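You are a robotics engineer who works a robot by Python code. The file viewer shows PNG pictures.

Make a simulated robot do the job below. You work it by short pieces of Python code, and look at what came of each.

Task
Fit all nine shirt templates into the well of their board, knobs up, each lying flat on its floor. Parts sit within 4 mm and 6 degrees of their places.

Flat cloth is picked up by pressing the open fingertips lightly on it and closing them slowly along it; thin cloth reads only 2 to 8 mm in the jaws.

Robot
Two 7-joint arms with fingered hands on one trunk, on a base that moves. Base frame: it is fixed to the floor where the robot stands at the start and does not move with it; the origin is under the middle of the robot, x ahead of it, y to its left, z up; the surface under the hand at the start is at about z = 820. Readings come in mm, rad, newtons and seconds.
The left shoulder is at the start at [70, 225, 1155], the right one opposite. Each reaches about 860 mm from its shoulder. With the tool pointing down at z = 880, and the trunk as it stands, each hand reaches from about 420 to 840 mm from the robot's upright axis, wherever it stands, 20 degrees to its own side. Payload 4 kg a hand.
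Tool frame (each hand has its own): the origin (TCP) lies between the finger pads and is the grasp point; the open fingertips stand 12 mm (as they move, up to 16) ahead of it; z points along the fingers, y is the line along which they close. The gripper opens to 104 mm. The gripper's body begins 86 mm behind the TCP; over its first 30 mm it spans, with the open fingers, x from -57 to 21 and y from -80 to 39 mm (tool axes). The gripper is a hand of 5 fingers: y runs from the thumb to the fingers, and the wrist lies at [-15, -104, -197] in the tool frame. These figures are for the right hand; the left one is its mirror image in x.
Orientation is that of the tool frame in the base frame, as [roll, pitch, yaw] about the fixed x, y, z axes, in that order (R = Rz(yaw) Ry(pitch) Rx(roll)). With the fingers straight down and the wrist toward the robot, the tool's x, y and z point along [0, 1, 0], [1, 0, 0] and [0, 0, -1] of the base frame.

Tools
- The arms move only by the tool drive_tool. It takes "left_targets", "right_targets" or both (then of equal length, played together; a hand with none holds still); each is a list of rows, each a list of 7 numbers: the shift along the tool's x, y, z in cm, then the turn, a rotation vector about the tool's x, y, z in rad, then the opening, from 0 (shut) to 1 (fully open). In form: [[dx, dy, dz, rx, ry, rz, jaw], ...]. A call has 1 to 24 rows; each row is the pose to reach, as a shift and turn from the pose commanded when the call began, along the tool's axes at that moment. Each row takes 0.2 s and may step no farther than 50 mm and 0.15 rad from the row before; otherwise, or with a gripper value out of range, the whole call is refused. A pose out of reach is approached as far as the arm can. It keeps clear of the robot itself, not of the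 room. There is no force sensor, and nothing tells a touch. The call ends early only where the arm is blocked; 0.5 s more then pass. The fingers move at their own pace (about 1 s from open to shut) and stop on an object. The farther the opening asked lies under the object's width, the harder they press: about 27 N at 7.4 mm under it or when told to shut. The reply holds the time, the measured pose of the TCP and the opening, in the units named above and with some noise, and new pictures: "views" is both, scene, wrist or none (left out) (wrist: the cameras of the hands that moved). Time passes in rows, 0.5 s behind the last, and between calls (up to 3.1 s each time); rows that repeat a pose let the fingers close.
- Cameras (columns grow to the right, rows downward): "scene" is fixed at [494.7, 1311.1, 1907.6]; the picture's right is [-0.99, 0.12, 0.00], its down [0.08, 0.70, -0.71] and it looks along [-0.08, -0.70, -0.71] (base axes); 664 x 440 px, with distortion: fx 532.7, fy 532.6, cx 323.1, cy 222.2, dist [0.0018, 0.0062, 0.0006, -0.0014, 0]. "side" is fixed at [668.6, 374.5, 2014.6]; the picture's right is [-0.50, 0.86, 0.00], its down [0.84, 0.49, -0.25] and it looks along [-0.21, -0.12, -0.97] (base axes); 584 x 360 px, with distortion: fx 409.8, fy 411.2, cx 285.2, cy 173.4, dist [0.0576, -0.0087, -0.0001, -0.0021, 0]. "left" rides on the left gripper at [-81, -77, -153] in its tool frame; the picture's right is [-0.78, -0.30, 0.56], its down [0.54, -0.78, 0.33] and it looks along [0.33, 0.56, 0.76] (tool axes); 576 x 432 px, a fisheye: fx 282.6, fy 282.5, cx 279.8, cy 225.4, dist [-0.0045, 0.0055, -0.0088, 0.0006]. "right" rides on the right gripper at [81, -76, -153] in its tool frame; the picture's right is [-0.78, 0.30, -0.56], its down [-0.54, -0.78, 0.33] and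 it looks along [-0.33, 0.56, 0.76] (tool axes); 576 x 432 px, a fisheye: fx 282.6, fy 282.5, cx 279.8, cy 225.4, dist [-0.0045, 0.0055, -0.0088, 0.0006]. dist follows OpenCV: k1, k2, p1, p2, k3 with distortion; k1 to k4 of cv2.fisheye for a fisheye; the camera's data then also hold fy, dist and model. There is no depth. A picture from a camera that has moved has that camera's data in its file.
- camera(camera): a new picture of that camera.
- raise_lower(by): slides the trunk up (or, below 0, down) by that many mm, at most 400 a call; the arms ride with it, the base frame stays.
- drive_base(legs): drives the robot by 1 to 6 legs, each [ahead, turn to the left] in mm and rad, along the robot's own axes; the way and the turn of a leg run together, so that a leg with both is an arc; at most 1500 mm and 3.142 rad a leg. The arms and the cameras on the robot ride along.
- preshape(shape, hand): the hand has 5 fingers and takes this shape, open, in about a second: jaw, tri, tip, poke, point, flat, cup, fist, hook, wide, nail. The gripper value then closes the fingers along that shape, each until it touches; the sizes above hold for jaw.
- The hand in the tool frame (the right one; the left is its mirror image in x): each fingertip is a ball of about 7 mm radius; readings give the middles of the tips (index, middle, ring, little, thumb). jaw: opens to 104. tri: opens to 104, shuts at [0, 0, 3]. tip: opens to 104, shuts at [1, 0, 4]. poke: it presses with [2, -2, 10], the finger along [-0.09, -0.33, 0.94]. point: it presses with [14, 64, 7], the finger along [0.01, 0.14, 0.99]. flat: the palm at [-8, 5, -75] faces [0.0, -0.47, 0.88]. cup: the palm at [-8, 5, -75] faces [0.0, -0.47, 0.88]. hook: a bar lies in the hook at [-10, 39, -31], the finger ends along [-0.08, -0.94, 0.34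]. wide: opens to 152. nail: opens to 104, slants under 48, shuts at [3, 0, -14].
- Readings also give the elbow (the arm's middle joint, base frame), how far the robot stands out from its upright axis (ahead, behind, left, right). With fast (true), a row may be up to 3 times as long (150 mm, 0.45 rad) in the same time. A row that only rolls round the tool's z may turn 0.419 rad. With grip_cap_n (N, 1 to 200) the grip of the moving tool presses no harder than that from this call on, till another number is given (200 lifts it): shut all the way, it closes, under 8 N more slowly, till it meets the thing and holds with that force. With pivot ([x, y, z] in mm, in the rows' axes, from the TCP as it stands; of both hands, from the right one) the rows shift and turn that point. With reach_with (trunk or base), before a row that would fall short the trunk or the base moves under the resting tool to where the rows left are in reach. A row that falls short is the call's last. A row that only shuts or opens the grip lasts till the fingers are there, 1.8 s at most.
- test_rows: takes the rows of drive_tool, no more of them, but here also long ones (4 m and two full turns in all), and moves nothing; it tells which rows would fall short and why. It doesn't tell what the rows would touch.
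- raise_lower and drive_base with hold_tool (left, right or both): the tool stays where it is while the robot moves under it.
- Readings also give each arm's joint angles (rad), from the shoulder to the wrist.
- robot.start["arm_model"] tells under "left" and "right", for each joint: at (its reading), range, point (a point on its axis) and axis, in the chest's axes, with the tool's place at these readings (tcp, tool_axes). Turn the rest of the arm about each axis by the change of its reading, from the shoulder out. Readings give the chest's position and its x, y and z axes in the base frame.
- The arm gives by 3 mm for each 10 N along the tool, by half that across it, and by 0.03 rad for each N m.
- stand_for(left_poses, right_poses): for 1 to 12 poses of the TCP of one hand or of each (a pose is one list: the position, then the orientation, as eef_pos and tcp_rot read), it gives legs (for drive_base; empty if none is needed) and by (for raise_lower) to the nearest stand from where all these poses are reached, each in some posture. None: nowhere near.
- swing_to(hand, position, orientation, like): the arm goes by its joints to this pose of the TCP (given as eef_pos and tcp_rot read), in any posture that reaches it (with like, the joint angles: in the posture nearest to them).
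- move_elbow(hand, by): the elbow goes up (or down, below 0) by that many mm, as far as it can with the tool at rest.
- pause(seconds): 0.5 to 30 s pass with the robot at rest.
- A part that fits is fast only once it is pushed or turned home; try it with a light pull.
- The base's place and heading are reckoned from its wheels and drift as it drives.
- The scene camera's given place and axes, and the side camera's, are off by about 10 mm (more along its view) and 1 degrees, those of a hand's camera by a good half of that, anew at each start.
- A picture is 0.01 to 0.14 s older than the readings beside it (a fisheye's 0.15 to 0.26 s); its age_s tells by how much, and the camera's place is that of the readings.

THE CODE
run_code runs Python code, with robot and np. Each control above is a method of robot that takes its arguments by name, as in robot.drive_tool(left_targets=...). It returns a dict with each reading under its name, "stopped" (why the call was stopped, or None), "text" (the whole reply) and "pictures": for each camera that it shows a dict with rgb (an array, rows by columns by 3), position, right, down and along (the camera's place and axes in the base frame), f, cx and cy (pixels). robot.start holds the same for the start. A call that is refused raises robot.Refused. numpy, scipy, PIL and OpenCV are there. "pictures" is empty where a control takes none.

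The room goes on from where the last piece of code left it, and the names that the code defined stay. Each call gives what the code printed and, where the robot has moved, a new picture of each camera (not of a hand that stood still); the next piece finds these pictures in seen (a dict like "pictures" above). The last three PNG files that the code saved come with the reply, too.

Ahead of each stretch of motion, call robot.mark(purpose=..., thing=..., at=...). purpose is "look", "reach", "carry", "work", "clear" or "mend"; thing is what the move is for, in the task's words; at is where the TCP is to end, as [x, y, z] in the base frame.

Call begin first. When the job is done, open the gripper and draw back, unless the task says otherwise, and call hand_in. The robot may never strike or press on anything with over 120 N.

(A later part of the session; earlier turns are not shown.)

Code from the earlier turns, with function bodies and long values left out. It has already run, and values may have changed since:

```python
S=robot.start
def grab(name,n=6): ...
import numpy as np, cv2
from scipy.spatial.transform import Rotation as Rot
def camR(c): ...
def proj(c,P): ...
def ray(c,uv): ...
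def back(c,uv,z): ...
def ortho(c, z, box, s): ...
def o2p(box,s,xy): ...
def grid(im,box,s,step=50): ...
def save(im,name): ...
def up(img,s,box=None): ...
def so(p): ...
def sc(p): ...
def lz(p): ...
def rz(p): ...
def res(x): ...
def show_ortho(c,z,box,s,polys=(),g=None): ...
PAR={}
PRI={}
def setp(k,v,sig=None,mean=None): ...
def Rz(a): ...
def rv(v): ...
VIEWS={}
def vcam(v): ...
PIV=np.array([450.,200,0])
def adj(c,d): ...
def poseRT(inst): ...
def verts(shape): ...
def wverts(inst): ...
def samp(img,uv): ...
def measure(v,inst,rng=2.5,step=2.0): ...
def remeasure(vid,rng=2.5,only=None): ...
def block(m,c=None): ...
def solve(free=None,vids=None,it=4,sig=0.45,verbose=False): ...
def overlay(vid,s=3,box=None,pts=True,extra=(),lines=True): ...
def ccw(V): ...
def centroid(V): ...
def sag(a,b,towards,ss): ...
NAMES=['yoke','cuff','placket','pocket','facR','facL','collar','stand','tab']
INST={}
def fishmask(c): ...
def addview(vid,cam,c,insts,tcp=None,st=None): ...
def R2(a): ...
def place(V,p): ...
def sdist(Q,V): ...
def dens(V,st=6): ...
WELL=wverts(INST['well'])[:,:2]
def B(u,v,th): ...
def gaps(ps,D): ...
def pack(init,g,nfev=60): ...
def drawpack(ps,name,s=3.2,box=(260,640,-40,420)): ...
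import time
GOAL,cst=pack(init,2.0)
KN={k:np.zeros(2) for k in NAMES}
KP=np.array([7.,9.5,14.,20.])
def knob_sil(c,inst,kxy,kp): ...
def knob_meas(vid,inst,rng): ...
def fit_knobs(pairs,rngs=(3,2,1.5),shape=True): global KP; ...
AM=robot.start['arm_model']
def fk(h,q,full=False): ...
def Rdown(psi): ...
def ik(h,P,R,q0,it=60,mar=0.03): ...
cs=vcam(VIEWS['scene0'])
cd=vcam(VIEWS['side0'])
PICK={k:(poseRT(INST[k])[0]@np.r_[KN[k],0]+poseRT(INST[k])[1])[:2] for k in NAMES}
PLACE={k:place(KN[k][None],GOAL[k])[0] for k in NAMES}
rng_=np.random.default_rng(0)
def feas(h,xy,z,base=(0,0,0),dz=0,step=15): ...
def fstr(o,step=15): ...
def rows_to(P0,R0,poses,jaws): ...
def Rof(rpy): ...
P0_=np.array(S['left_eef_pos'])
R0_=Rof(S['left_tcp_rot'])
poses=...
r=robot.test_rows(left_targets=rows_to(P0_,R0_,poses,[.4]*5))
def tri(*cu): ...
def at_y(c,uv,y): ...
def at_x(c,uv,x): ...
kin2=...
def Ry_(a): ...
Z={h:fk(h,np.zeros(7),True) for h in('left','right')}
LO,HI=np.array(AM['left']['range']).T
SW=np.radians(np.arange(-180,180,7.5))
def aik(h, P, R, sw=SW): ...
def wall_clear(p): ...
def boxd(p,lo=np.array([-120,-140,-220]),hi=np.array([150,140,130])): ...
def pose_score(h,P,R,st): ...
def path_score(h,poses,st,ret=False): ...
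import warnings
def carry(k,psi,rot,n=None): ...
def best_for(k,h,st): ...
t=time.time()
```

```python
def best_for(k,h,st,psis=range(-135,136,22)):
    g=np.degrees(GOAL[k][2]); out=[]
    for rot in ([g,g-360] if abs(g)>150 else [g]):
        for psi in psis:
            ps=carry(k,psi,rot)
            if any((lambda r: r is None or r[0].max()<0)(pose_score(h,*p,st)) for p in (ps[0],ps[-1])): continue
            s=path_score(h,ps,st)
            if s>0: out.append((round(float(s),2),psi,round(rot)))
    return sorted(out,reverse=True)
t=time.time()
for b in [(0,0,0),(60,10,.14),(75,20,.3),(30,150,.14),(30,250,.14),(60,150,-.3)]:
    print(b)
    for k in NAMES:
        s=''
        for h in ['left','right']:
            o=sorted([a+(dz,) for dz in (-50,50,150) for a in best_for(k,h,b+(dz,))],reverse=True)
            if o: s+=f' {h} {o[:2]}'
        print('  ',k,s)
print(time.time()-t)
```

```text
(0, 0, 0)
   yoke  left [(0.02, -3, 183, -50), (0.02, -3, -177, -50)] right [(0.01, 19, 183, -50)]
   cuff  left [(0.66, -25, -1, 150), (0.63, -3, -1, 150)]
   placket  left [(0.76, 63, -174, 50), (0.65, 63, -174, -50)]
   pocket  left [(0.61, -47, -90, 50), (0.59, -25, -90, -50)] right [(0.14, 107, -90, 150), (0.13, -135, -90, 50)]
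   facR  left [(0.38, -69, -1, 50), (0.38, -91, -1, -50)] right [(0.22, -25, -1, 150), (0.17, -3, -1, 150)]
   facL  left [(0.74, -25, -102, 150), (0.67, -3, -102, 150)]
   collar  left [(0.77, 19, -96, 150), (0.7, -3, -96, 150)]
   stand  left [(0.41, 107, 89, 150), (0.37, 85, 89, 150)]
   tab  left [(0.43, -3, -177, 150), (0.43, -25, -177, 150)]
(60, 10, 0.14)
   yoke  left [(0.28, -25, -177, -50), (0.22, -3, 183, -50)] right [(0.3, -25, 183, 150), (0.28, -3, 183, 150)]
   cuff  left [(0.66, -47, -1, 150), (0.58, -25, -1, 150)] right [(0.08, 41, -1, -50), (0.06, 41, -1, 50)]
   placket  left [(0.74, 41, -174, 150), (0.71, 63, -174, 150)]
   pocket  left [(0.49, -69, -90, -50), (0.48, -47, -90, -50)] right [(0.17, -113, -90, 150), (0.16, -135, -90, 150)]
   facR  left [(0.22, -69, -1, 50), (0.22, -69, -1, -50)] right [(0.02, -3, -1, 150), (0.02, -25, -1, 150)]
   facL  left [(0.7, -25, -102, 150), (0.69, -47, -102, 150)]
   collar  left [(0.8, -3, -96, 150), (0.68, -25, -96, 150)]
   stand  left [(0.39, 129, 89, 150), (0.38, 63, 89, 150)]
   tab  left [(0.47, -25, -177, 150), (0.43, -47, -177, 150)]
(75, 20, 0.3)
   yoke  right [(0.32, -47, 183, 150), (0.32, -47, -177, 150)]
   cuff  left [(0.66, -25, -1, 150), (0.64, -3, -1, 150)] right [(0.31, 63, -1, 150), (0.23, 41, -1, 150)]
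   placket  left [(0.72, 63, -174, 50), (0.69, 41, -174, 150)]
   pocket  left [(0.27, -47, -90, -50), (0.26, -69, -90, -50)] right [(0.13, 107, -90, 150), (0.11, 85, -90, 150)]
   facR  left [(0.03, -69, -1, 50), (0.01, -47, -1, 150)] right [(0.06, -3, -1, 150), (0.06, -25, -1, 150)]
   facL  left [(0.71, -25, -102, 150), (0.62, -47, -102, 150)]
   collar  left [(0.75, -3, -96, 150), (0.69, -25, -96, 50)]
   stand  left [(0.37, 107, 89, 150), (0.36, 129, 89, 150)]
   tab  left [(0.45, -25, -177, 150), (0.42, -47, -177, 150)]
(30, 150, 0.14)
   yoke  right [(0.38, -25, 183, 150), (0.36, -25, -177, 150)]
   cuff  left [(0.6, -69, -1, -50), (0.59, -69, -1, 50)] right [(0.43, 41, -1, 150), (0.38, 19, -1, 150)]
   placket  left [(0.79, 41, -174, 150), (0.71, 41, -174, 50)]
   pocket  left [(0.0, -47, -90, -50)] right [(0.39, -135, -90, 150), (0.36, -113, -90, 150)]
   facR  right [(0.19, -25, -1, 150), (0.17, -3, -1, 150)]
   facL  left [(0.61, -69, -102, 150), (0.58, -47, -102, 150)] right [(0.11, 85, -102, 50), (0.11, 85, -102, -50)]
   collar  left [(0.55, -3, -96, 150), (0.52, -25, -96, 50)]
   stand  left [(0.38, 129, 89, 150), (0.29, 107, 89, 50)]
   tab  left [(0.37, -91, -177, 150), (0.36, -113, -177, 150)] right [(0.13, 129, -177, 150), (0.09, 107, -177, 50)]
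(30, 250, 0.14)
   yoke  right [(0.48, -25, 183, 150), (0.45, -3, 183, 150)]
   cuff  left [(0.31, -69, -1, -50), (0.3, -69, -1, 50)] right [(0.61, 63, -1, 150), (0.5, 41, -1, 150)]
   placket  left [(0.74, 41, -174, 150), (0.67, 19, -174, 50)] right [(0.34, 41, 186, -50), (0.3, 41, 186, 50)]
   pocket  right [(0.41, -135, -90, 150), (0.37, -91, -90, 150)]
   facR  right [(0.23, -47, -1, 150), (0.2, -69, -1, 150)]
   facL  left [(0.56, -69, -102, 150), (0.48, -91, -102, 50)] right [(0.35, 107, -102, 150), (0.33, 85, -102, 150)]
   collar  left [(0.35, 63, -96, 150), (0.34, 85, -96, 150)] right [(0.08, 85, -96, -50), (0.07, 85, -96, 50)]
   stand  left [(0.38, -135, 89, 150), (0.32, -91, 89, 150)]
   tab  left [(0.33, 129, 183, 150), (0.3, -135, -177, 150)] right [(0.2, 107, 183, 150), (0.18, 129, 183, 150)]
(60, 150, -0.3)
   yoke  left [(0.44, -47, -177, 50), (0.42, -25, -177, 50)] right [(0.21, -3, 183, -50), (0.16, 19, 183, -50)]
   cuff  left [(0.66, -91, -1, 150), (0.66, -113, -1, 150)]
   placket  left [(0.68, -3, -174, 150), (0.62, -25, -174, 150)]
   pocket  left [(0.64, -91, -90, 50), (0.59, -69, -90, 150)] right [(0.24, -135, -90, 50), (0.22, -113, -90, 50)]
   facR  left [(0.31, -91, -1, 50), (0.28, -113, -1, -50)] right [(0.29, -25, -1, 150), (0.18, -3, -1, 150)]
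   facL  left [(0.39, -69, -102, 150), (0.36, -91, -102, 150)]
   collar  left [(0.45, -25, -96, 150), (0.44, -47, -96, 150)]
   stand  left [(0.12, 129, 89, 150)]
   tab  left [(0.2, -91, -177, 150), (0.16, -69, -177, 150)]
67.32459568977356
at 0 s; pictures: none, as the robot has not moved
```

```python
def plane(c,a,b):
    n=np.cross(ray(c,a),ray(c,b)); n/=np.linalg.norm(n); return n,n@c['position']
n1,d1=plane(cs,np.array([285,55])/2.4,np.array([660,18])/2.4); n2,d2=plane(cd,np.array([0,405])/2.6,np.array([235,35])/2.6)
for X in (100,400,800):
    print('paint line',np.linalg.solve(np.array([n1,n2,[1,0,0]]),[d1,d2,X]))
n1,d1=plane(cs,np.array([285,55])/2.4,np.array([352,280])/2.4); n2,d2=plane(cd,np.array([0,595])/2.6,np.array([150,612])/2.6)
for Zz in (900,1200): print('corner',np.linalg.solve(np.array([n1,n2,[0,0,1]]),[d1,d2,Zz]))
print('foot',back(cs,np.array([[1180,527],[1342,492]])/2.4,0))
for st in [(75,3,.07,-50),(75,3,.07,50),(75,3,.07,150)]:
    print(st)
    for k in NAMES:
        o=best_for(k,'left',st,range(-135,136,15)); print('  ',k,' '.join(f'{b}{"" if c==o[0][2] else "*"}:{a}' for a,b,c in sorted(o,key=lambda r:(r[2],r[1]))),o[0][2] if o else '')
```

```text
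paint line [ 100.    -339.695 1192.479]
paint line [ 400.    -304.786 1190.782]
paint line [ 800.   -258.24 1188.52]
corner [ 874.483 -187.487  900.   ]
corner [ 873.564 -160.346 1200.   ]
foot [[-596.911 -440.368    0.   ]
 [-983.504 -503.013    0.   ]]
(75, 3, 0.07, -50)
   yoke -60*:0.21 -45*:0.25 -30*:0.28 -15*:0.29 0*:0.28 15*:0.26 30*:0.22 -30:0.23 -15:0.29 0:0.28 15:0.26 30:0.22 45:0.03 183
   cuff -135:0.2 -120:0.38 -105:0.55 -90:0.48 -75:0.38 -60:0.29 -45:0.22 -30:0.17 -15:0.16 0:0.17 15:0.23 30:0.3 45:0.38 60:0.38 75:0.34 90:0.31 105:0.29 120:0.24 135:0.19 -1
   placket -75:0.2 -60:0.22 -45:0.22 -30:0.28 -15:0.33 0:0.34 15:0.41 30:0.49 45:0.55 60:0.55 75:0.45 90:0.36 105:0.27 120:0.19 135:0.11 0*:0.21 15*:0.21 30*:0.2 45*:0.18 60*:0.16 75*:0.15 90*:0.15 105*:0.16 120*:0.16 135*:0.13 -174
   pocket -135:0.33 -120:0.4 -105:0.42 -90:0.49 -75:0.53 -60:0.6 -45:0.55 -30:0.46 -15:0.36 0:0.26 15:0.17 30:0.09 45:0.03 -90
   facR -135:0.14 -120:0.23 -105:0.29 -90:0.27 -75:0.18 -60:0.1 -45:0.04 -30:0.01 -15:0.01 0:0.02 -1
   facL -135:0.06 -75:0.01 -60:0.07 -45:0.18 -30:0.25 -15:0.26 0:0.24 15:0.18 30:0.09 45:0.01 -102
   collar -135:0.07 -120:0.13 -105:0.14 -60:0.02 -45:0.16 -30:0.29 -15:0.31 0:0.28 15:0.25 30:0.22 45:0.2 60:0.16 75:0.12 90:0.11 105:0.03 135:0.06 -96
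   stand 135:0.08 89
   tab 0:0.03 -177
(75, 3, 0.07, 50)
   yoke -45:0.28 -30:0.39 -15:0.4 0:0.35 15:0.26 -30*:0.16 -15*:0.35 0*:0.35 15*:0.26 30*:0.12 -177
   cuff -120:0.13 -105:0.38 -90:0.58 -75:0.49 -60:0.4 -45:0.33 -30:0.29 -15:0.28 0:0.28 15:0.31 30:0.37 45:0.38 60:0.37 75:0.35 90:0.34 105:0.33 120:0.3 135:0.29 -1
   placket -75:0.04 -60:0.3 -45:0.35 -30:0.41 -15:0.42 0:0.43 15:0.52 30:0.63 45:0.66 60:0.6 75:0.51 90:0.42 105:0.34 120:0.26 135:0.2 0*:0.26 15*:0.27 30*:0.28 45*:0.29 60*:0.3 75*:0.28 90*:0.26 105*:0.24 120*:0.25 135*:0.21 -174
   pocket -135:0.26 -120:0.38 -105:0.45 -90:0.53 -75:0.59 -60:0.6 -45:0.59 -30:0.52 -15:0.42 0:0.34 15:0.25 30:0.18 45:0.12 60:0.06 -90
   facR -135:0.11 -120:0.21 -105:0.27 -90:0.31 -75:0.3 -60:0.23 -45:0.17 -30:0.14 -15:0.14 0:0.05 -1
   facL -135:0.25 -120:0.28 -105:0.33 -90:0.21 -75:0.16 -60:0.26 -45:0.33 -30:0.45 -15:0.44 0:0.35 15:0.26 30:0.17 45:0.09 60:0.02 -102
   collar -135:0.28 -120:0.33 -105:0.35 -90:0.39 -75:0.44 -60:0.3 -45:0.34 -30:0.43 -15:0.57 0:0.55 15:0.47 30:0.38 45:0.3 60:0.23 75:0.19 90:0.18 105:0.2 120:0.21 135:0.26 -96
   stand 105:0.26 120:0.24 135:0.22 89
   tab -75:0.03 -60:0.04 -45:0.02 -30:0.14 -15:0.14 0:0.17 15:0.1 30:0.02 135*:0.05 -177
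(75, 3, 0.07, 150)
   yoke -15*:0.02 -15:0.02 183
   cuff -90:0.22 -75:0.48 -60:0.61 -45:0.54 -30:0.48 -15:0.45 0:0.46 15:0.47 30:0.4 45:0.36 60:0.36 75:0.35 90:0.34 105:0.34 120:0.27 -1
   placket -45:0.29 -30:0.45 -15:0.48 0:0.54 15:0.62 30:0.71 45:0.82 60:0.76 75:0.67 90:0.58 105:0.43 120:0.12 0*:0.16 15*:0.37 30*:0.36 45*:0.37 60*:0.39 75*:0.4 90*:0.37 105*:0.34 120*:0.12 -174
   pocket -120:0.25 -105:0.38 -90:0.47 -75:0.52 -60:0.55 -45:0.54 -30:0.51 -15:0.45 0:0.38 15:0.29 30:0.2 45:0.09 -90
   facR -135:0.01 -120:0.13 -105:0.22 -90:0.28 -75:0.3 -60:0.3 -45:0.27 -30:0.22 -15:0.15 0:0.06 -1
   facL -135:0.36 -120:0.4 -105:0.44 -90:0.5 -75:0.57 -60:0.65 -45:0.64 -30:0.65 -15:0.61 0:0.52 15:0.43 30:0.35 45:0.28 60:0.22 75:0.17 90:0.13 105:0.12 120:0.13 135:0.15 -102
   collar -135:0.37 -120:0.32 -105:0.32 -90:0.39 -75:0.49 -60:0.56 -45:0.68 -30:0.71 -15:0.77 0:0.73 15:0.63 30:0.54 45:0.47 60:0.4 75:0.37 90:0.36 105:0.38 120:0.43 135:0.37 -96
   stand 75:0.38 90:0.37 105:0.38 120:0.39 135:0.4 89
   tab -135:0.16 -120:0.24 -105:0.18 -90:0.35 -75:0.26 -60:0.34 -45:0.35 -30:0.41 -15:0.38 0:0.33 15:0.23 30:0.22 45:0.19 60:0.13 75:0.08 90:0.04 105:0.02 120:0.03 135:0.05 -135*:0.17 -120*:0.14 -105*:0.11 -90*:0.1 -75*:0.07 -60*:0.04 -45*:0.0 105*:0.14 120*:0.26 135*:0.31 -177
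at 0 s; pictures: none, as the robot has not moved
```

```python
def wall_clear(p): return (p[...,1]-(-340+0.135*(p[...,0]-100)))*0.991
ST=(68,2,.06)
PLAN={'facL':(4,-102,130),'stand':(85,89,130),'collar':(0,-96,130),'yoke':(5,-177,40),'facR':(-75,-1,130),'cuff':(-60,-1,130),'placket':(68,-174,130),'tab':(60,-177,130),'pocket':(-20,-90,130)}
HP=np.array([[6,59,3],[-43,57,-19],[0,-60,2],[-15,70,-50],[-15,0,-100],[-15,-50,-145],[81,-76,-165],[0,0,0]],float)
def arm_pts(h,q):
    P,R,pt,_=fk(h,q,True); hp=HP*([1,1,1] if h=='right' else [-1,1,1])
    return np.r_[np.linspace(pt[1],pt[3],5),np.linspace(pt[3],pt[5],5)[1:],hp@R.T+P],np.r_[np.full(5,60),np.full(4,50),[12,12,12,25,45,45,30,10]]
LP=[];LR=[]
for k,(psi,rot,dz) in PLAN.items():
    for P,R in carry(k,psi,rot):
        Rb=Rz(ST[2]);o=np.array([ST[0],ST[1],1155.8+dz]); r=aik('left',Rb.T@(P+[0,0,20]-o),Rb.T@R,np.radians([30,60,90]))
        if r is None: continue
        for q in r[0][0]:
            a,b=arm_pts('left',q); LP.append(a[3:]);LR.append(b[3:])
LP=np.concatenate(LP);LR=np.concatenate(LR)
cR=VIEWS['right0']; Rt0=Rof(S['right_tcp_rot']); camT=Rt0.T@(cR['c']['position']-np.array(S['right_eef_pos'])); camRT=camR(cR['c'])@Rt0
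handmask=np.zeros((432,576),np.uint8); cv2.fillPoly(handmask,[np.array([[235,360],[320,262],[285,205],[360,178],[576,260],[576,432],[420,432],[370,330],[255,380]])],1)
handmask=(handmask>0)|cR['mask']
WD=np.c_[dens(WELL,25),np.full(len(dens(WELL,25)),836)]
q0=np.array(S['right_joint angles'])
def park_cost(q,verb=False):
    if (q<LO+.06).any() or (q>HI-.06).any(): return 1e3
    a,b=arm_pts('right',q); cl=(np.linalg.norm(a[3:,None]-LP[None],axis=2)-b[3:,None]-LR[None]).min()
    Rb=Rz(ST[2]);o=np.array([ST[0],ST[1],1155.8+130]); A=a@Rb.T+o; wc=(wall_clear(A[2:])-b[2:]).min()
    P,R=fk('right',q); P=Rb@P+o;R=Rb@R; c=dict(cR['c']); c['position']=P+R@camT; c['right'],c['down'],c['along']=camRT@R.T
    uv=proj(c,WD).round().astype(int); ins=(uv[:,0]>5)&(uv[:,0]<570)&(uv[:,1]>5)&(uv[:,1]<426); vis=np.mean(ins&~handmask[np.clip(uv[:,1],0,431),np.clip(uv[:,0],0,575)])
    d=WD-cd['position']; d/=np.linalg.norm(d,axis=1)[:,None]; e=A-cd['position']; oc=np.mean(((np.linalg.norm(np.cross(e[:,None],d[None]),axis=2)-b[:,None])<5).any(0))
    if verb: print('clear',cl,'wall',wc,'vis',vis,'occl',oc,'tcp',P,'elbow',A[4],'cam',c['position'])
    return max(0,55-cl)/15+max(0,45-wc)/10+(1-vis)*2+oc*3+0.5*np.linalg.norm(q-q0)
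park_cost(q0+[0,0,0,0,0,.07,0],True)
bq=q0+[.4,0,0,0,0,.1,0];bc=park_cost(bq)
for i in range(6000):
    q=bq+rng_.normal(size=7)*rng_.choice([.02,.08,.3]); c_=park_cost(q)
    if c_<bc: bq,bc=q,c_
print(bq,bc); park_cost(bq,True)
for t_ in np.linspace(0,1,6):
    a,b=arm_pts('right',q0+(bq-q0)*t_); print(round(t_,1),(wall_clear(a[2:]+[0,0,1156])-b[2:]).min().round(0),a[4].round(0),a[-1].round(0))
```

```text
clear -5.679154225516818 wall 32.20153264946016 vis 1.0 occl 0.03773584905660377 tcp [ 493.858  120.067 1255.905] elbow [ 475.54  -196.263 1345.795] cam [ 409.429  183.055 1412.937]
[ 1.929 -0.001 -1.073  1.698  1.235 -1.946  1.48 ] 0.15534585437937792
clear 85.82028018739695 wall 48.5905319485783 vis 1.0 occl 0.0 tcp [ 481.638  135.279 1355.585] elbow [ 455.262 -182.463 1410.422] cam [ 380.918  186.835 1507.085]
0.0 17.0 [ 395. -222.   60.] [433.  77. -31.]
0.2 21.0 [ 392. -219.   73.] [433.  83. -11.]
0.4 24.0 [ 389. -216.   86.] [432.  90.   9.]
0.6 27.0 [ 385. -213.   99.] [429.  96.  30.]
0.8 31.0 [ 380. -210.  112.] [426. 102.  50.]
1.0 35.0 [ 376. -207.  125.] [421. 108.  70.]
at 0 s; pictures: none, as the robot has not moved
```

```python
robot.mark(purpose='reach',thing='facing template (left)',at=[361,502,840])
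r=robot.preshape(shape='tri',hand='left'); print(r['text'])
for st in [(0,0,0,200),(0,0,0,270),ST+(200,),ST+(270,)]:
    print(st)
    for k in ['tab','stand','facL']:
        o=best_for(k,'left',st,range(-135,136,15)); print('  ',k,' '.join(f'{b}{"" if c==o[0][2] else "*"}:{a}' for a,b,c in sorted(o,key=lambda r:(r[2],r[1]))),o[0][2] if o else '')
```

```text
time_s: 0.9
left_eef_pos: [352.8, 498.4, 1072.7]
left_tcp_rot: [-3.141, 0.0, 1.57]
left_gripper_width: 102.0
left_shape: tri
left_fingertips: [[-8.1, 58.8, 2.4], [9.2, 59.4, 3.5], [24.7, -7.1, -50.0], [36.5, -9.3, -55.0], [0.5, -59.0, 2.2]]
left_joint angles: [-0.278, 1.138, 1.086, 2.084, 1.401, -1.796, 0.126]
left_elbow: [45.6, 530.6, 1034.0]
right_eef_pos: [434.4, 78.0, 1123.6]
right_tcp_rot: [3.141, 0.001, 1.572]
right_gripper_width: 103.4
right_shape: jaw
right_fingertips: [[5.0, 57.4, 1.9], [-10.9, 59.3, 4.5], [-27.7, 58.5, 0.2], [-43.2, 57.1, -19.1], [0.0, -59.2, 1.9]]
right_joint angles: [1.73, 0.047, -1.182, 1.834, 1.152, -2.011, 1.595]
right_elbow: [391.8, -221.5, 1216.5]
trunk travel left (down, up): [-650.0, 290.0]
robot x, y, heading: [-0.2, -1.5, 0.001]
stands out: [510.0, 270.0, 596.0, 308.0]
chest position: [-0.1, 0.5, 1155.8]
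chest axes: [[1.0, 0.0, -0.0001], [0.0, 1.0, -0.0002], [0.0001, 0.0002, 1.0]]
(0, 0, 0, 200)
   tab -135*:0.22 -120*:0.36 -105*:0.44 -90*:0.45 -75*:0.46 -60*:0.47 -45*:0.48 -30*:0.48 -15*:0.49 0*:0.43 15*:0.37 30*:0.35 45*:0.33 60*:0.33 75*:0.28 90*:0.26 105*:0.26 120*:0.28 135*:0.24 -135:0.43 -120:0.4 -105:0.37 -90:0.31 -75:0.22 -60:0.15 -45:0.11 -30:0.09 -15:0.07 0:0.04 15:0.02 30:0.01 90:0.06 105:0.28 120:0.47 135:0.54 183
   stand 60:0.05 75:0.33 90:0.27 105:0.18 89
   facL -135:0.44 -120:0.48 -105:0.51 -90:0.55 -75:0.59 -60:0.62 -45:0.71 -30:0.81 -15:0.86 0:0.77 15:0.67 30:0.59 45:0.53 60:0.47 75:0.42 90:0.39 105:0.38 120:0.37 135:0.28 -102
(0, 0, 0, 270)
   tab -135*:0.2 -120*:0.32 -105*:0.46 -90*:0.5 -75*:0.52 -60*:0.52 -45*:0.55 -30*:0.46 -15*:0.34 0*:0.26 15*:0.22 30*:0.25 45*:0.32 60*:0.44 75*:0.46 90*:0.48 105*:0.48 120*:0.46 135*:0.34 -135:0.64 -120:0.61 -105:0.51 -90:0.41 -75:0.32 -60:0.26 -45:0.23 -30:0.21 -15:0.17 0:0.13 15:0.05 30:0.01 45:0.01 60:0.04 75:0.08 90:0.11 105:0.28 120:0.47 135:0.63 183
   stand  
   facL -135:0.03 -120:0.04 -105:0.13 -90:0.27 -75:0.41 -60:0.56 -45:0.7 -30:0.8 -15:0.85 0:0.92 15:0.88 30:0.76 45:0.73 60:0.68 75:0.63 90:0.6 105:0.58 120:0.48 135:0.4 -102
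(68, 2, 0.06, 200)
   tab -135:0.14 -120:0.29 -105:0.38 -90:0.39 -75:0.41 -60:0.43 -45:0.46 -30:0.48 -15:0.4 0:0.32 15:0.29 30:0.27 45:0.24 60:0.24 75:0.23 90:0.2 105:0.18 120:0.19 135:0.2 -135*:0.31 -120*:0.28 -105*:0.26 -90*:0.25 -75*:0.2 -60*:0.12 -45*:0.05 -30*:0.0 105*:0.16 120*:0.33 135*:0.47 -177
   stand 60:0.34 75:0.44 90:0.43 105:0.43 120:0.35 89
   facL -135:0.42 -120:0.45 -105:0.5 -90:0.55 -75:0.61 -60:0.68 -45:0.77 -30:0.71 -15:0.68 0:0.65 15:0.57 30:0.49 45:0.42 60:0.36 75:0.31 90:0.28 105:0.27 120:0.28 135:0.28 -102
(68, 2, 0.06, 270)
   tab -135:0.11 -120:0.24 -105:0.38 -90:0.46 -75:0.48 -60:0.5 -45:0.52 -30:0.52 -15:0.48 0:0.4 15:0.33 30:0.31 45:0.54 60:0.5 75:0.45 90:0.38 105:0.42 120:0.42 135:0.4 -135*:0.53 -120*:0.5 -105*:0.48 -90*:0.4 -75*:0.31 -60*:0.23 -45*:0.16 -30*:0.12 -15*:0.1 0*:0.07 15*:0.05 30*:0.02 75*:0.0 90*:0.06 105*:0.18 120*:0.34 135*:0.52 -177
   stand  
   facL -135:0.48 -120:0.46 -105:0.49 -90:0.55 -75:0.64 -60:0.74 -45:0.82 -30:0.92 -15:0.94 0:0.84 15:0.77 30:0.66 45:0.62 60:0.58 75:0.53 90:0.5 105:0.49 120:0.48 135:0.38 -102
at 1 s; pictures: scene, side
```

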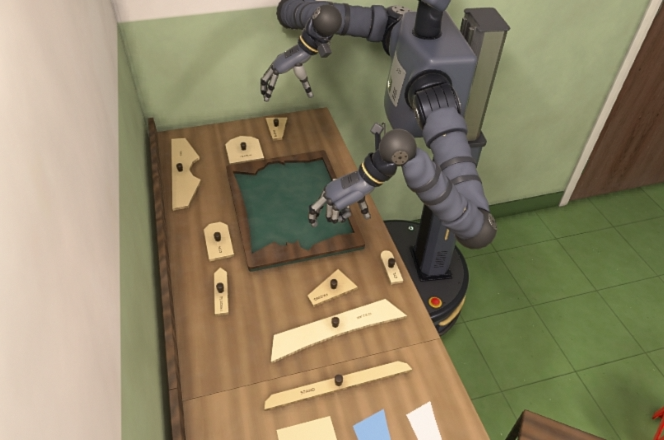

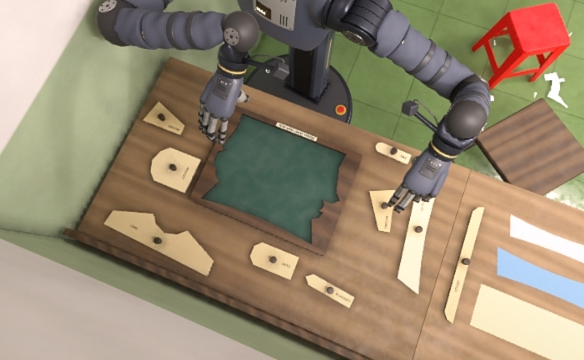

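```python
LP=[];LR=[]
PLAN={'facL':(4,-102,150),'stand':(85,89,150),'collar':(0,-96,150),'yoke':(5,-177,40),'facR':(-75,-1,130),'cuff':(-60,-1,130),'placket':(68,-174,130),'tab':(60,-177,200),'pocket':(-20,-90,130)}
for k,(psi,rot,dz) in PLAN.items():
    for P,R in carry(k,psi,rot):
        Rb=Rz(ST[2]);o=np.array([ST[0],ST[1],1155.8+dz]); r=aik('left',Rb.T@(P+[0,0,30]-o),Rb.T@R,np.radians([30,60,90,120]))
        if r is None: continue
        for q in r[0][0]:
            a,b=arm_pts('left',q); LP.append(a[3:]);LR.append(b[3:])
LP=np.concatenate(LP);LR=np.concatenate(LR)
bc=park_cost(bq)
for i in range(5000):
    q=bq+rng_.normal(size=7)*rng_.choice([.02,.08,.3]); c_=park_cost(q)
    if c_<bc: bq,bc=q,c_
print(bq,bc); park_cost(bq,True)
for t_ in np.linspace(0,1,6):
    a,b=arm_pts('right',q0+(bq-q0)*t_); print(round(t_,1),(wall_clear(a[2:]+[0,0,1156])-b[2:]).min().round(0),a[4].round(0),a[-1].round(0))
```

```text
[ 2.008  0.009 -0.981  1.677  1.301 -1.943  1.398] 0.22896767636239718
clear 56.46306062515238 wall 45.197979837869696 vis 1.0 occl 0.0 tcp [ 457.872  131.339 1405.765] elbow [ 444.127 -187.389 1435.835] cam [ 348.746  168.366 1555.683]
0.0 17.0 [ 395. -222.   60.] [433.  77. -31.]
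0.2 20.0 [ 391. -220.   79.] [431.  83.  -0.]
0.4 23.0 [ 386. -218.   97.] [426.  90.  30.]
0.6 26.0 [ 380. -216.  115.] [419.  95.  61.]
0.8 29.0 [ 372. -214.  133.] [409. 101.  91.]
1.0 32.0 [ 364. -212.  150.] [397. 106. 120.]
at 1 s; pictures: none, as the robot has not moved
```

```python
def brief(r,h='left'):
    print('t',r['time_s'],'stop',r['stopped'],'| pos',r[h+'_eef_pos'],'rot',r[h+'_tcp_rot'],'w',r[h+'_gripper_width'],'| q',r[h+'_joint angles'],'el',r[h+'_elbow'],'| trunk',r['chest position'],'base',r['robot x, y, heading'])
    ex=[l for l in r['text'].split('\n') if not l.startswith(('time_s','left_','right_','trunk travel','robot x','stands out','chest'))]
    if ex: print(ex)
P,R=fk('right',bq); P=P+np.array(S['chest position'])
robot.mark(purpose='clear',thing='right hand, out of the way above the board',at=P.round().tolist())
r=robot.swing_to(hand='right',position=P.tolist(),orientation=Rot.from_matrix(R).as_euler('xyz').tolist(),like=bq.tolist()); brief(r,'right')
robot.mark(purpose='reach',thing='facing template (left)',at=[361,502,840])
r=robot.raise_lower(by=150,hold_tool='left'); brief(r); brief(r,'right')
```

```text
t 2.5 stop None | pos [396.5, 106.5, 1275.2] rot [3.03, -0.09, 1.789] w 103.6 | q [2.19, 0.101, -1.185, 1.672, 1.494, -1.737, 1.436] el [336.7, -240.3, 1352.7] | trunk [0.4, 0.5, 1155.9] base [-0.2, -1.5, 0.001]
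t 5.1 stop None | pos [352.8, 498.7, 1070.1] rot [-3.14, 0.001, 1.57] w 102.0 | q [-0.422, 0.799, 0.92, 2.147, 1.136, -1.539, -0.075] el [-8.2, 473.1, 1100.6] | trunk [-0.7, 1.3, 1303.0] base [-0.2, -1.5, 0.001]
t 5.1 stop None | pos [396.8, 106.7, 1424.9] rot [3.03, -0.09, 1.788] w 103.6 | q [2.197, 0.101, -1.192, 1.669, 1.501, -1.73, 1.435] el [331.9, -241.3, 1502.6] | trunk [-0.7, 1.3, 1303.0] base [-0.2, -1.5, 0.001]
at 5 s; pictures: scene, right, side
```

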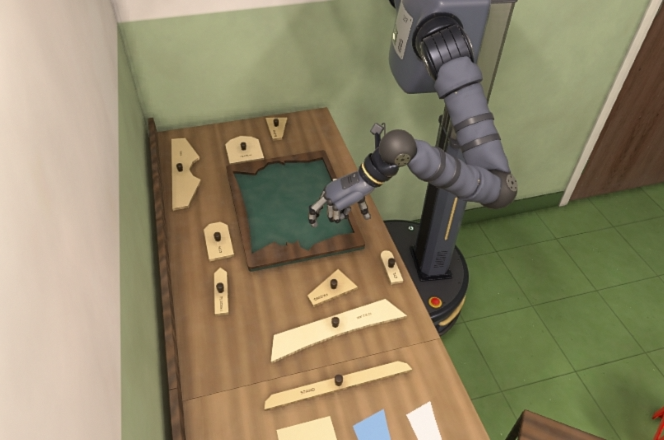

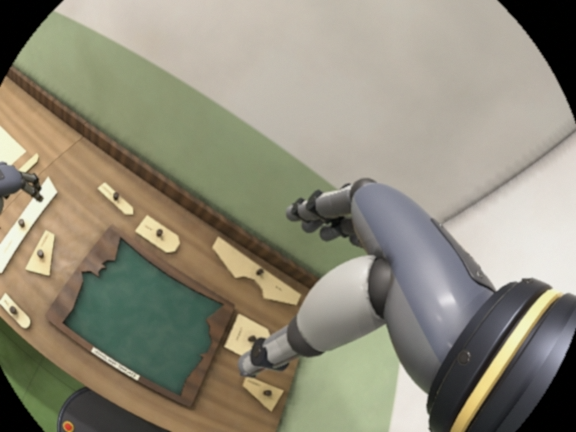

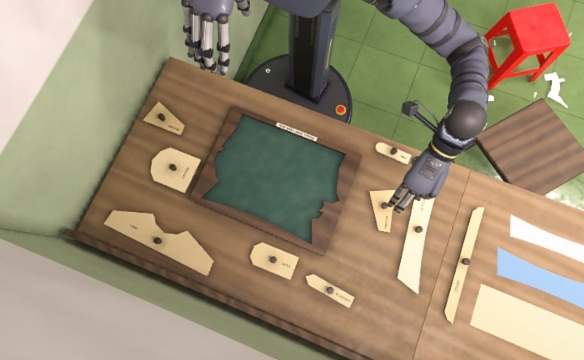

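```python
CUR=dict(INST); STK=None; NV=[0]; LAST={}
def grab(name,n=6):
    rs=[robot.camera(camera=name) for _ in range(n)]; ps=[r['pictures'][name] for r in rs]
    c=dict(ps[0]); c['rgb']=np.mean([p['rgb'].astype(np.float32) for p in ps],0)
    for k in ['position','right','down','along']: c[k]=np.mean([p[k] for p in ps],0)
    return c
def snap(r,which=('left','right','side','scene'),n=5,insts=None):
    NV[0]+=1; ids=[]
    for cam in which:
        c=grab(cam,n); vid=f'{cam}{NV[0]}'; hand=cam in('left','right')
        addview(vid,cam,c,list((insts or CUR).values()),r[cam+'_eef_pos'] if hand else None,STK if hand else None)
        VIEWS[vid]['r']={k:v for k,v in r.items() if k!='pictures'}; ids.append(vid); LAST[cam]=vid
    return ids
def lock(ids,free=lambda k:False,rngs=(4,2.5,1.5),verbose=True):
    for rng in rngs:
        for v in ids: remeasure(v,rng)
        sd=solve(lambda k:k in['vp_'+v for v in ids] or free(k),ids,it=3,verbose=verbose and rng==rngs[-1])
    return sd
ids=snap(r); lock(ids)
for v in ids[:2]: print(v,PAR['vp_'+v])
for v in ids: remeasure(v,1.25)
sd=solve(verbose=True)
for k in PAR:
    if k[:3] in('cam','zt','zr','vp_'): print(k,PAR[k],sd[k])
print(robot.camera(camera='left').keys())
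```

```text
left1 924 mad 0.077 out 0.01
right1 676 mad 0.119 out 0.00
side1 823 mad 0.088 out 0.00
scene1 772 mad 0.093 out 0.00
left1 [ 1.315  0.904  1.135  0.001 -0.001  0.001]
right1 [ 0.049 -0.702 -2.905 -0.002  0.002  0.001]
side0 811 mad 0.091 out 0.00
scene0 774 mad 0.093 out 0.00
left0 920 mad 0.069 out 0.01
right0 629 mad 0.084 out 0.00
left1 922 mad 0.071 out 0.01
right1 675 mad 0.104 out 0.00
side1 823 mad 0.089 out 0.00
scene1 773 mad 0.092 out 0.00
zt [824.043] [1.801]
zr [835.316] [1.802]
cam_side [-1.738  1.524  4.97  -0.    -0.014  0.   ] [2.524 2.476 2.179 0.001 0.001 0.004]
cam_scene [-5.87   4.003 -3.404 -0.012  0.013 -0.002] [4.527 2.052 2.623 0.001 0.003 0.003]
cam_left [-0.357 -0.489 -3.715 -0.001  0.001 -0.002] [1.85  1.913 1.803 0.003 0.002 0.003]
cam_right [-1.497  3.493 -0.354 -0.003  0.003  0.003] [1.922 1.854 1.742 0.003 0.002 0.003]
vp_left0 [-0.693 -0.505 -0.465 -0.001  0.    -0.   ] [0.434 0.429 0.426 0.001 0.001 0.001]
vp_right0 [ 0.185  0.382  0.954  0.    -0.001 -0.001] [0.524 0.513 0.496 0.001 0.001 0.001]
vp_left1 [ 0.63   0.457  0.592  0.    -0.     0.   ] [0.434 0.429 0.426 0.001 0.001 0.001]
vp_right1 [-0.134 -0.344 -1.085 -0.001  0.001  0.001] [0.525 0.515 0.503 0.001 0.002 0.001]
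dict_keys(['stopped', 'text', 'taken', 'pictures'])
at 5 s; pictures: none, as the robot has not moved
```

```python
r=robot.drive_base(legs=[[75,0.09]],hold_tool='left'); brief(r); brief(r,'right'); print(r['stands out'])
```

```text
t 7.7 stop None | pos [350.4, 498.8, 1072.2] rot [-3.14, 0.002, 1.574] w 102.0 | q [-0.485, 0.719, 0.998, 2.267, 1.203, -1.588, -0.133] el [1.4, 457.0, 1091.8] | trunk [74.1, 4.0, 1303.3] base [72.9, -0.4, 0.092]
t 7.7 stop None | pos [460.3, 144.4, 1425.7] rot [3.031, -0.091, 1.887] w 103.6 | q [2.194, 0.105, -1.187, 1.669, 1.501, -1.73, 1.426] el [430.4, -205.0, 1502.3] | trunk [74.1, 4.0, 1303.3] base [72.9, -0.4, 0.092]
[473.0, 270.0, 541.0, 308.0]
at 8 s; pictures: scene, right, side
```

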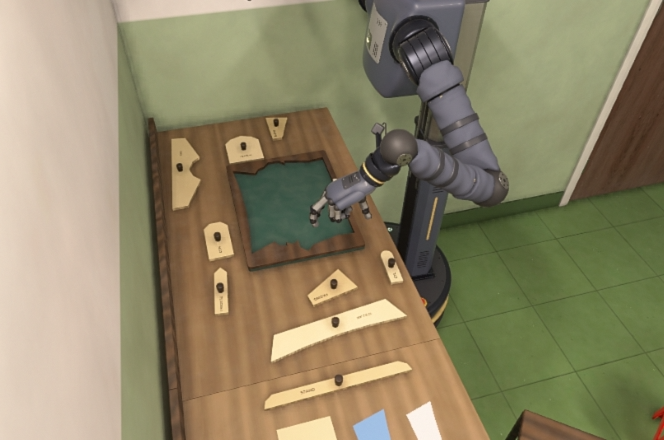

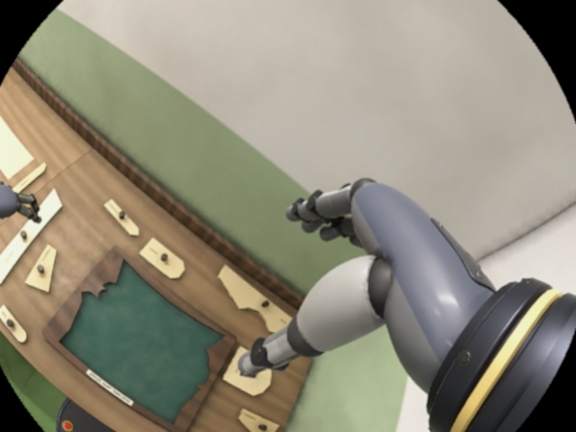

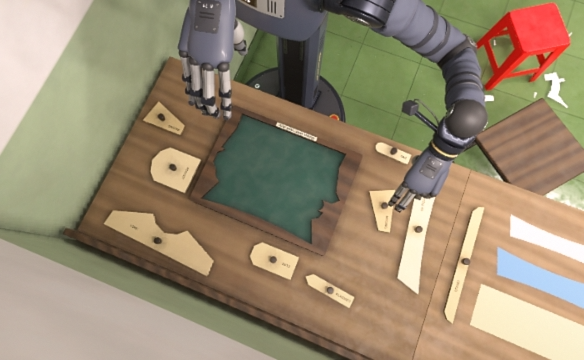

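```python
VPS=[1.2,1.2,1.2,.002,.002,.002]
for k in PAR:
    if k.startswith('vp_'): PRI[k]=(np.zeros(6),np.array(VPS))
def addview(vid,cam,c,insts,tcp=None,st=None):
    VIEWS[vid]=dict(id=vid,cam=cam,c={k:v for k,v in c.items() if k!='rgb'},img=c['rgb'].astype(np.float32),insts=list(insts),tcp=None if tcp is None else np.array(tcp,float),st=st)
    if cam in('left','right'):
        VIEWS[vid]['mask']=fishmask(c); setp('vp_'+vid,np.zeros(6),VPS)
setp('st1',[0,0,0],[4,4,.01]); STK='st1'
ids=snap(r,('left','right')); lock(ids,lambda k:k=='st1')
sd=solve(); print(PAR['st1'],sd['st1'],[PAR['vp_'+v] for v in ids],PAR['zt'],PAR['zr'])
RD=r
def tool_read(r=None):
    r=r or RD; return np.array(r['left_eef_pos'],float),Rof(r['left_tcp_rot'])
def st_apply(P,R):
    d=PAR[STK]; Q=Rz(d[2]); return PIV+Q@(P-PIV)+np.r_[d[:2],0],Q@R
def tool_world(vid=None):
    v=VIEWS[vid or LAST['left']]; P,R=tool_read(v['r']); d=PAR['vp_'+v['id']]
    return st_apply(P+d[:3],rv(d[3:])@R)
def heading(R): return np.degrees(np.arctan2(R[1,1],R[0,1]))
def knobw(k):
    R,t=poseRT(CUR[k]); return R@np.r_[KN[k],0]+t
def drive(rows,**kw):
    global RD
    RD=robot.drive_tool(left_targets=[[float(a) for a in w] for w in rows],**kw); brief(RD); return RD
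def ease(n,a=.25):
    t=np.linspace(0,1,2001); v=np.minimum(1,np.minimum(t,1-t)/a+.15); s=np.cumsum(v); s=(s-s[0])/(s[-1]-s[0]); return np.interp(np.arange(1,n+1)/n,t,s)
def steps_ok(rows):
    a=np.r_[np.zeros((1,7)),np.array(rows)]; dp=np.linalg.norm(np.diff(a[:,:3],axis=0),axis=1).max()*10
    Rs=Rot.from_rotvec(a[:,3:6]); dr=(Rs[:-1].inv()*Rs[1:]).magnitude().max(); return round(dp,1),round(dr,3)
P0,R0=st_apply(*tool_read()); kw=knobw('facL'); P1=kw+[0,0,50]; R1=Rdown(0)
ss=ease(7); rows=rows_to(P0,R0,[(P0+(P1-P0)*np.array([min(1,1.3*s),min(1,1.3*s),s]),R1) for s in ss],[max(.36,1-1.0*s) for s in ss]); print(steps_ok(rows),P1)
drive(rows); print(RD['left_fingertips'])
ids=snap(RD); lock(ids); print(PAR['vp_'+ids[0]],tool_world())
save(overlay(ids[0],2.5),'a.png')
```

```text
left2 934 mad 0.088 out 0.01
right2 676 mad 0.096 out 0.01
[-1.064 -0.021  0.001] [1.104 1.058 0.002] [array([ 0.681,  0.318, -0.596,  0.   ,  0.   ,  0.   ]), array([-0.777, -0.32 ,  1.031, -0.001, -0.001,  0.001])] [824.629] [835.814]
(np.float64(34.5), np.float64(0.005)) [359.758 502.955 874.629]
t 9.6 stop None | pos [362.2, 503.3, 872.8] rot [-3.14, 0.002, 1.574] w 36.2 | q [-0.511, 0.459, 0.639, 1.957, 0.934, -1.131, -0.468] el [-17.4, 377.9, 1040.9] | trunk [73.8, 3.9, 1303.3] base [72.9, -0.4, 0.092]
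["left joints allow a turn about the tool's z of: [3.142, -1.745]"]
[[-9.0, 24.4, 4.0], [8.5, 26.0, 4.0], [25.2, -6.6, -55.6], [37.3, -8.0, -61.5], [1.1, -26.0, 1.8]]
left3 696 mad 0.152 out 0.01
right3 645 mad 0.095 out 0.02
side3 810 mad 0.091 out 0.00
scene3 753 mad 0.099 out 0.00
[-0.455  0.193  1.025  0.    -0.003 -0.001] (array([360.382, 503.386, 873.825]), array([[-0.004,  1.   ,  0.001],
       [ 1.   ,  0.004, -0.002],
       [-0.002,  0.001, -1.   ]]))
at 10 s; pictures: scene, left, side, a.png
```

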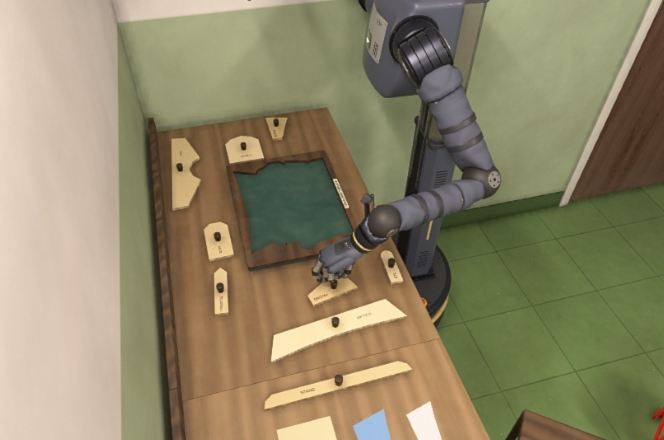

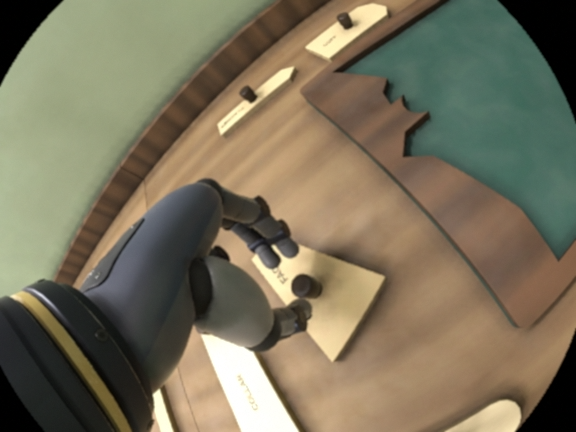

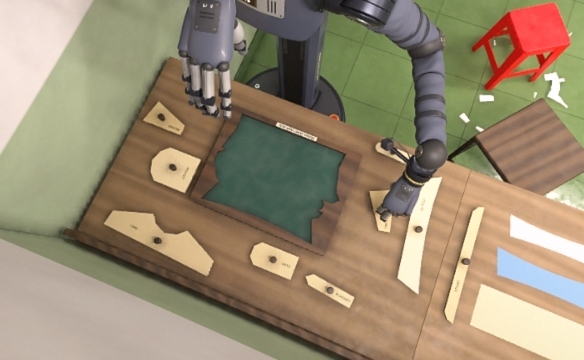

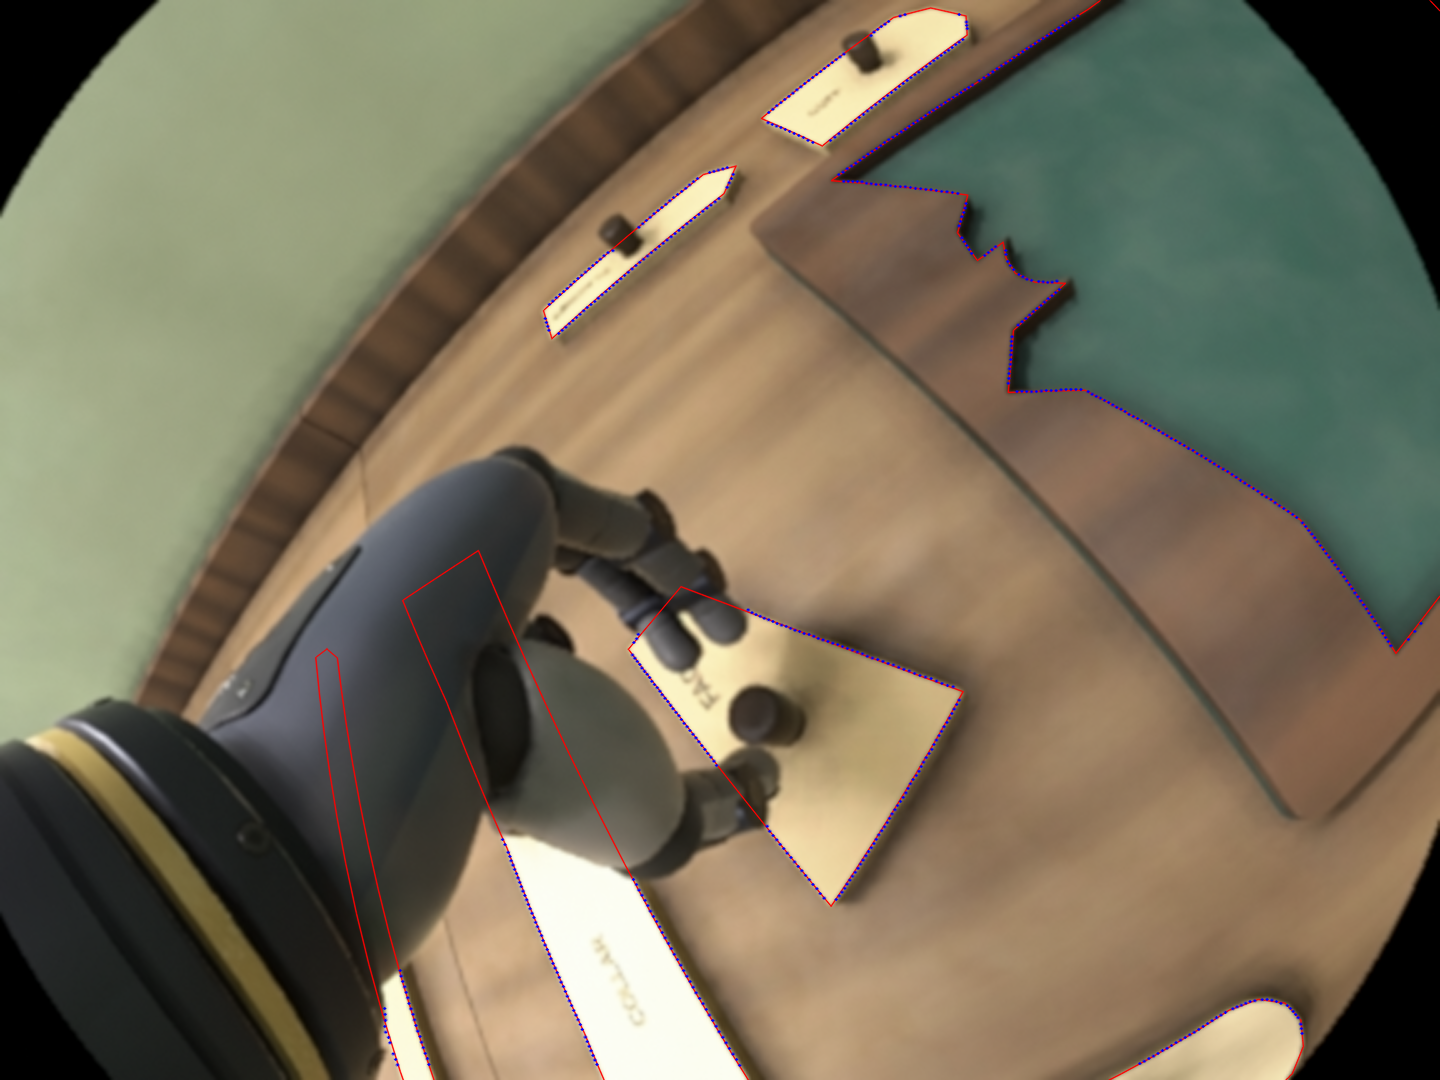

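```python
HM=np.zeros((432,576),np.uint8)
cv2.fillPoly(HM,[(np.array([[0,740],[130,685],[200,705],[340,535],[460,455],[525,438],[570,470],[660,485],[735,560],[765,620],[790,700],[790,790],[775,835],[660,888],[560,865],[490,835],[460,900],[392,990],[390,1080],[0,1080]])/2.5).round().astype(np.int32)],1)
HM=cv2.dilate(HM,np.ones((7,7)))>0
VIEWS['left3']['mask']|=HM
def full(vids=None,rng=1.25,verbose=False):
    for v in (vids or []): remeasure(v,rng)
    return solve(verbose=verbose)
sd=full(list(VIEWS),verbose=True)
for k in PAR:
    if k[:3] in('cam','zt','zr','st1','bia') or k.startswith('vp_left'): print(k,PAR[k],sd[k])
fit_knobs([(vid,INST[k]) for vid in ['left0','right0','side1','scene0','left3','right1'] for k in NAMES if (vid,k) not in [('right0','facR'),('side1','facL'),('left3','stand'),('left3','collar'),('right1','pocket')]])
def tips_overlay(vid,box=(230,200,350,340),s=8,k=None):
    v=VIEWS[vid]; c=vcam(v); P,R=tool_world(vid); im=np.clip(255*(np.clip(up(v['img'],s,box),0,255)/255)**.7,0,255).astype(np.uint8).copy()
    f=lambda q:(((q-np.array(box[:2])+.5)*s-.5)*16).round().astype(np.int32)
    for t in np.array(v['r']['left_fingertips'])[[0,1,4]]:
        p=P+R@t; d=p-c['position']; d/=np.linalg.norm(d); a=np.cross(d,[0,0,1]);a/=np.linalg.norm(a);b=np.cross(d,a); an=np.linspace(0,6.283,40)
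        cv2.polylines(im,[f(proj(c,p+7*(np.cos(an)[:,None]*a+np.sin(an)[:,None]*b)))],True,(255,255,0),1,cv2.LINE_AA,4)
    if k: cv2.polylines(im,[f(knob_sil(c,CUR[k],KN[k],KP))],True,(255,0,0),1,cv2.LINE_AA,4)
    return im
save(tips_overlay('left3',k='facL'),'a.png')
P,R=tool_world(); print(R.T@(knobw('facL')-P))
```

```text
side0 809 mad 0.090 out 0.00
scene0 777 mad 0.097 out 0.00
left0 917 mad 0.071 out 0.01
right0 632 mad 0.106 out 0.00
left1 920 mad 0.072 out 0.01
right1 676 mad 0.101 out 0.00
side1 821 mad 0.091 out 0.00
scene1 777 mad 0.095 out 0.00
left2 935 mad 0.078 out 0.01
right2 676 mad 0.092 out 0.00
left3 627 mad 0.108 out 0.00
right3 645 mad 0.099 out 0.01
side3 808 mad 0.087 out 0.00
scene3 756 mad 0.097 out 0.00
zt [824.48] [1.828]
zr [836.164] [1.826]
cam_side [ 0.223  3.384  6.323  0.    -0.015 -0.002] [2.473 2.367 2.131 0.001 0.001 0.004]
bias_side [-0.05   0.064] [0.035 0.062]
bias_side_w [0.029 0.067] [0.053 0.073]
cam_scene [-4.571  4.936 -1.852 -0.012  0.012 -0.004] [4.466 2.009 2.512 0.001 0.003 0.003]
bias_scene [-0.018  0.134] [0.039 0.065]
bias_scene_w [ 0.004 -0.039] [0.055 0.087]
cam_left [-1.095 -0.826 -2.453 -0.002 -0.    -0.004] [1.888 1.931 1.842 0.002 0.002 0.003]
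bias_left [0.159 0.066] [0.051 0.082]
bias_left_w [-0.17 -0.12] [0.085 0.103]
cam_right [-2.048  2.143 -0.034 -0.001  0.003  0.001] [1.956 1.916 1.842 0.002 0.002 0.003]
bias_right [ 0.1   -0.004] [0.046 0.082]
bias_right_w [-0.134  0.187] [0.068 0.084]
vp_left0 [-1.06  -0.785 -0.296 -0.001  0.001  0.   ] [0.756 0.74  0.601 0.001 0.001 0.001]
vp_left1 [0.358 0.223 0.797 0.    0.    0.   ] [0.756 0.74  0.601 0.001 0.001 0.001]
st1 [-1.293 -0.112  0.001] [0.916 0.877 0.001]
vp_left2 [ 0.907  0.315 -0.859  0.     0.001  0.   ] [0.758 0.743 0.601 0.001 0.001 0.001]
vp_left3 [-0.27   0.187  0.797 -0.    -0.002 -0.   ] [0.758 0.743 0.627 0.001 0.001 0.001]
[ 6.934  9.363 17.165 20.859] 0.042362564722379266 {'yoke': [7.9, -0.3], 'cuff': [0.4, -1.3], 'placket': [0.5, -0.6], 'pocket': [0.2, 0.1], 'facR': [1.2, -5.0], 'facL': [-4.2, -1.0], 'collar': [0.5, -3.3], 'stand': [-0.5, -0.6], 'tab': [0.3, -1.5]}
[-0.398 -0.894 49.117]
at 10 s; pictures: a.png
```

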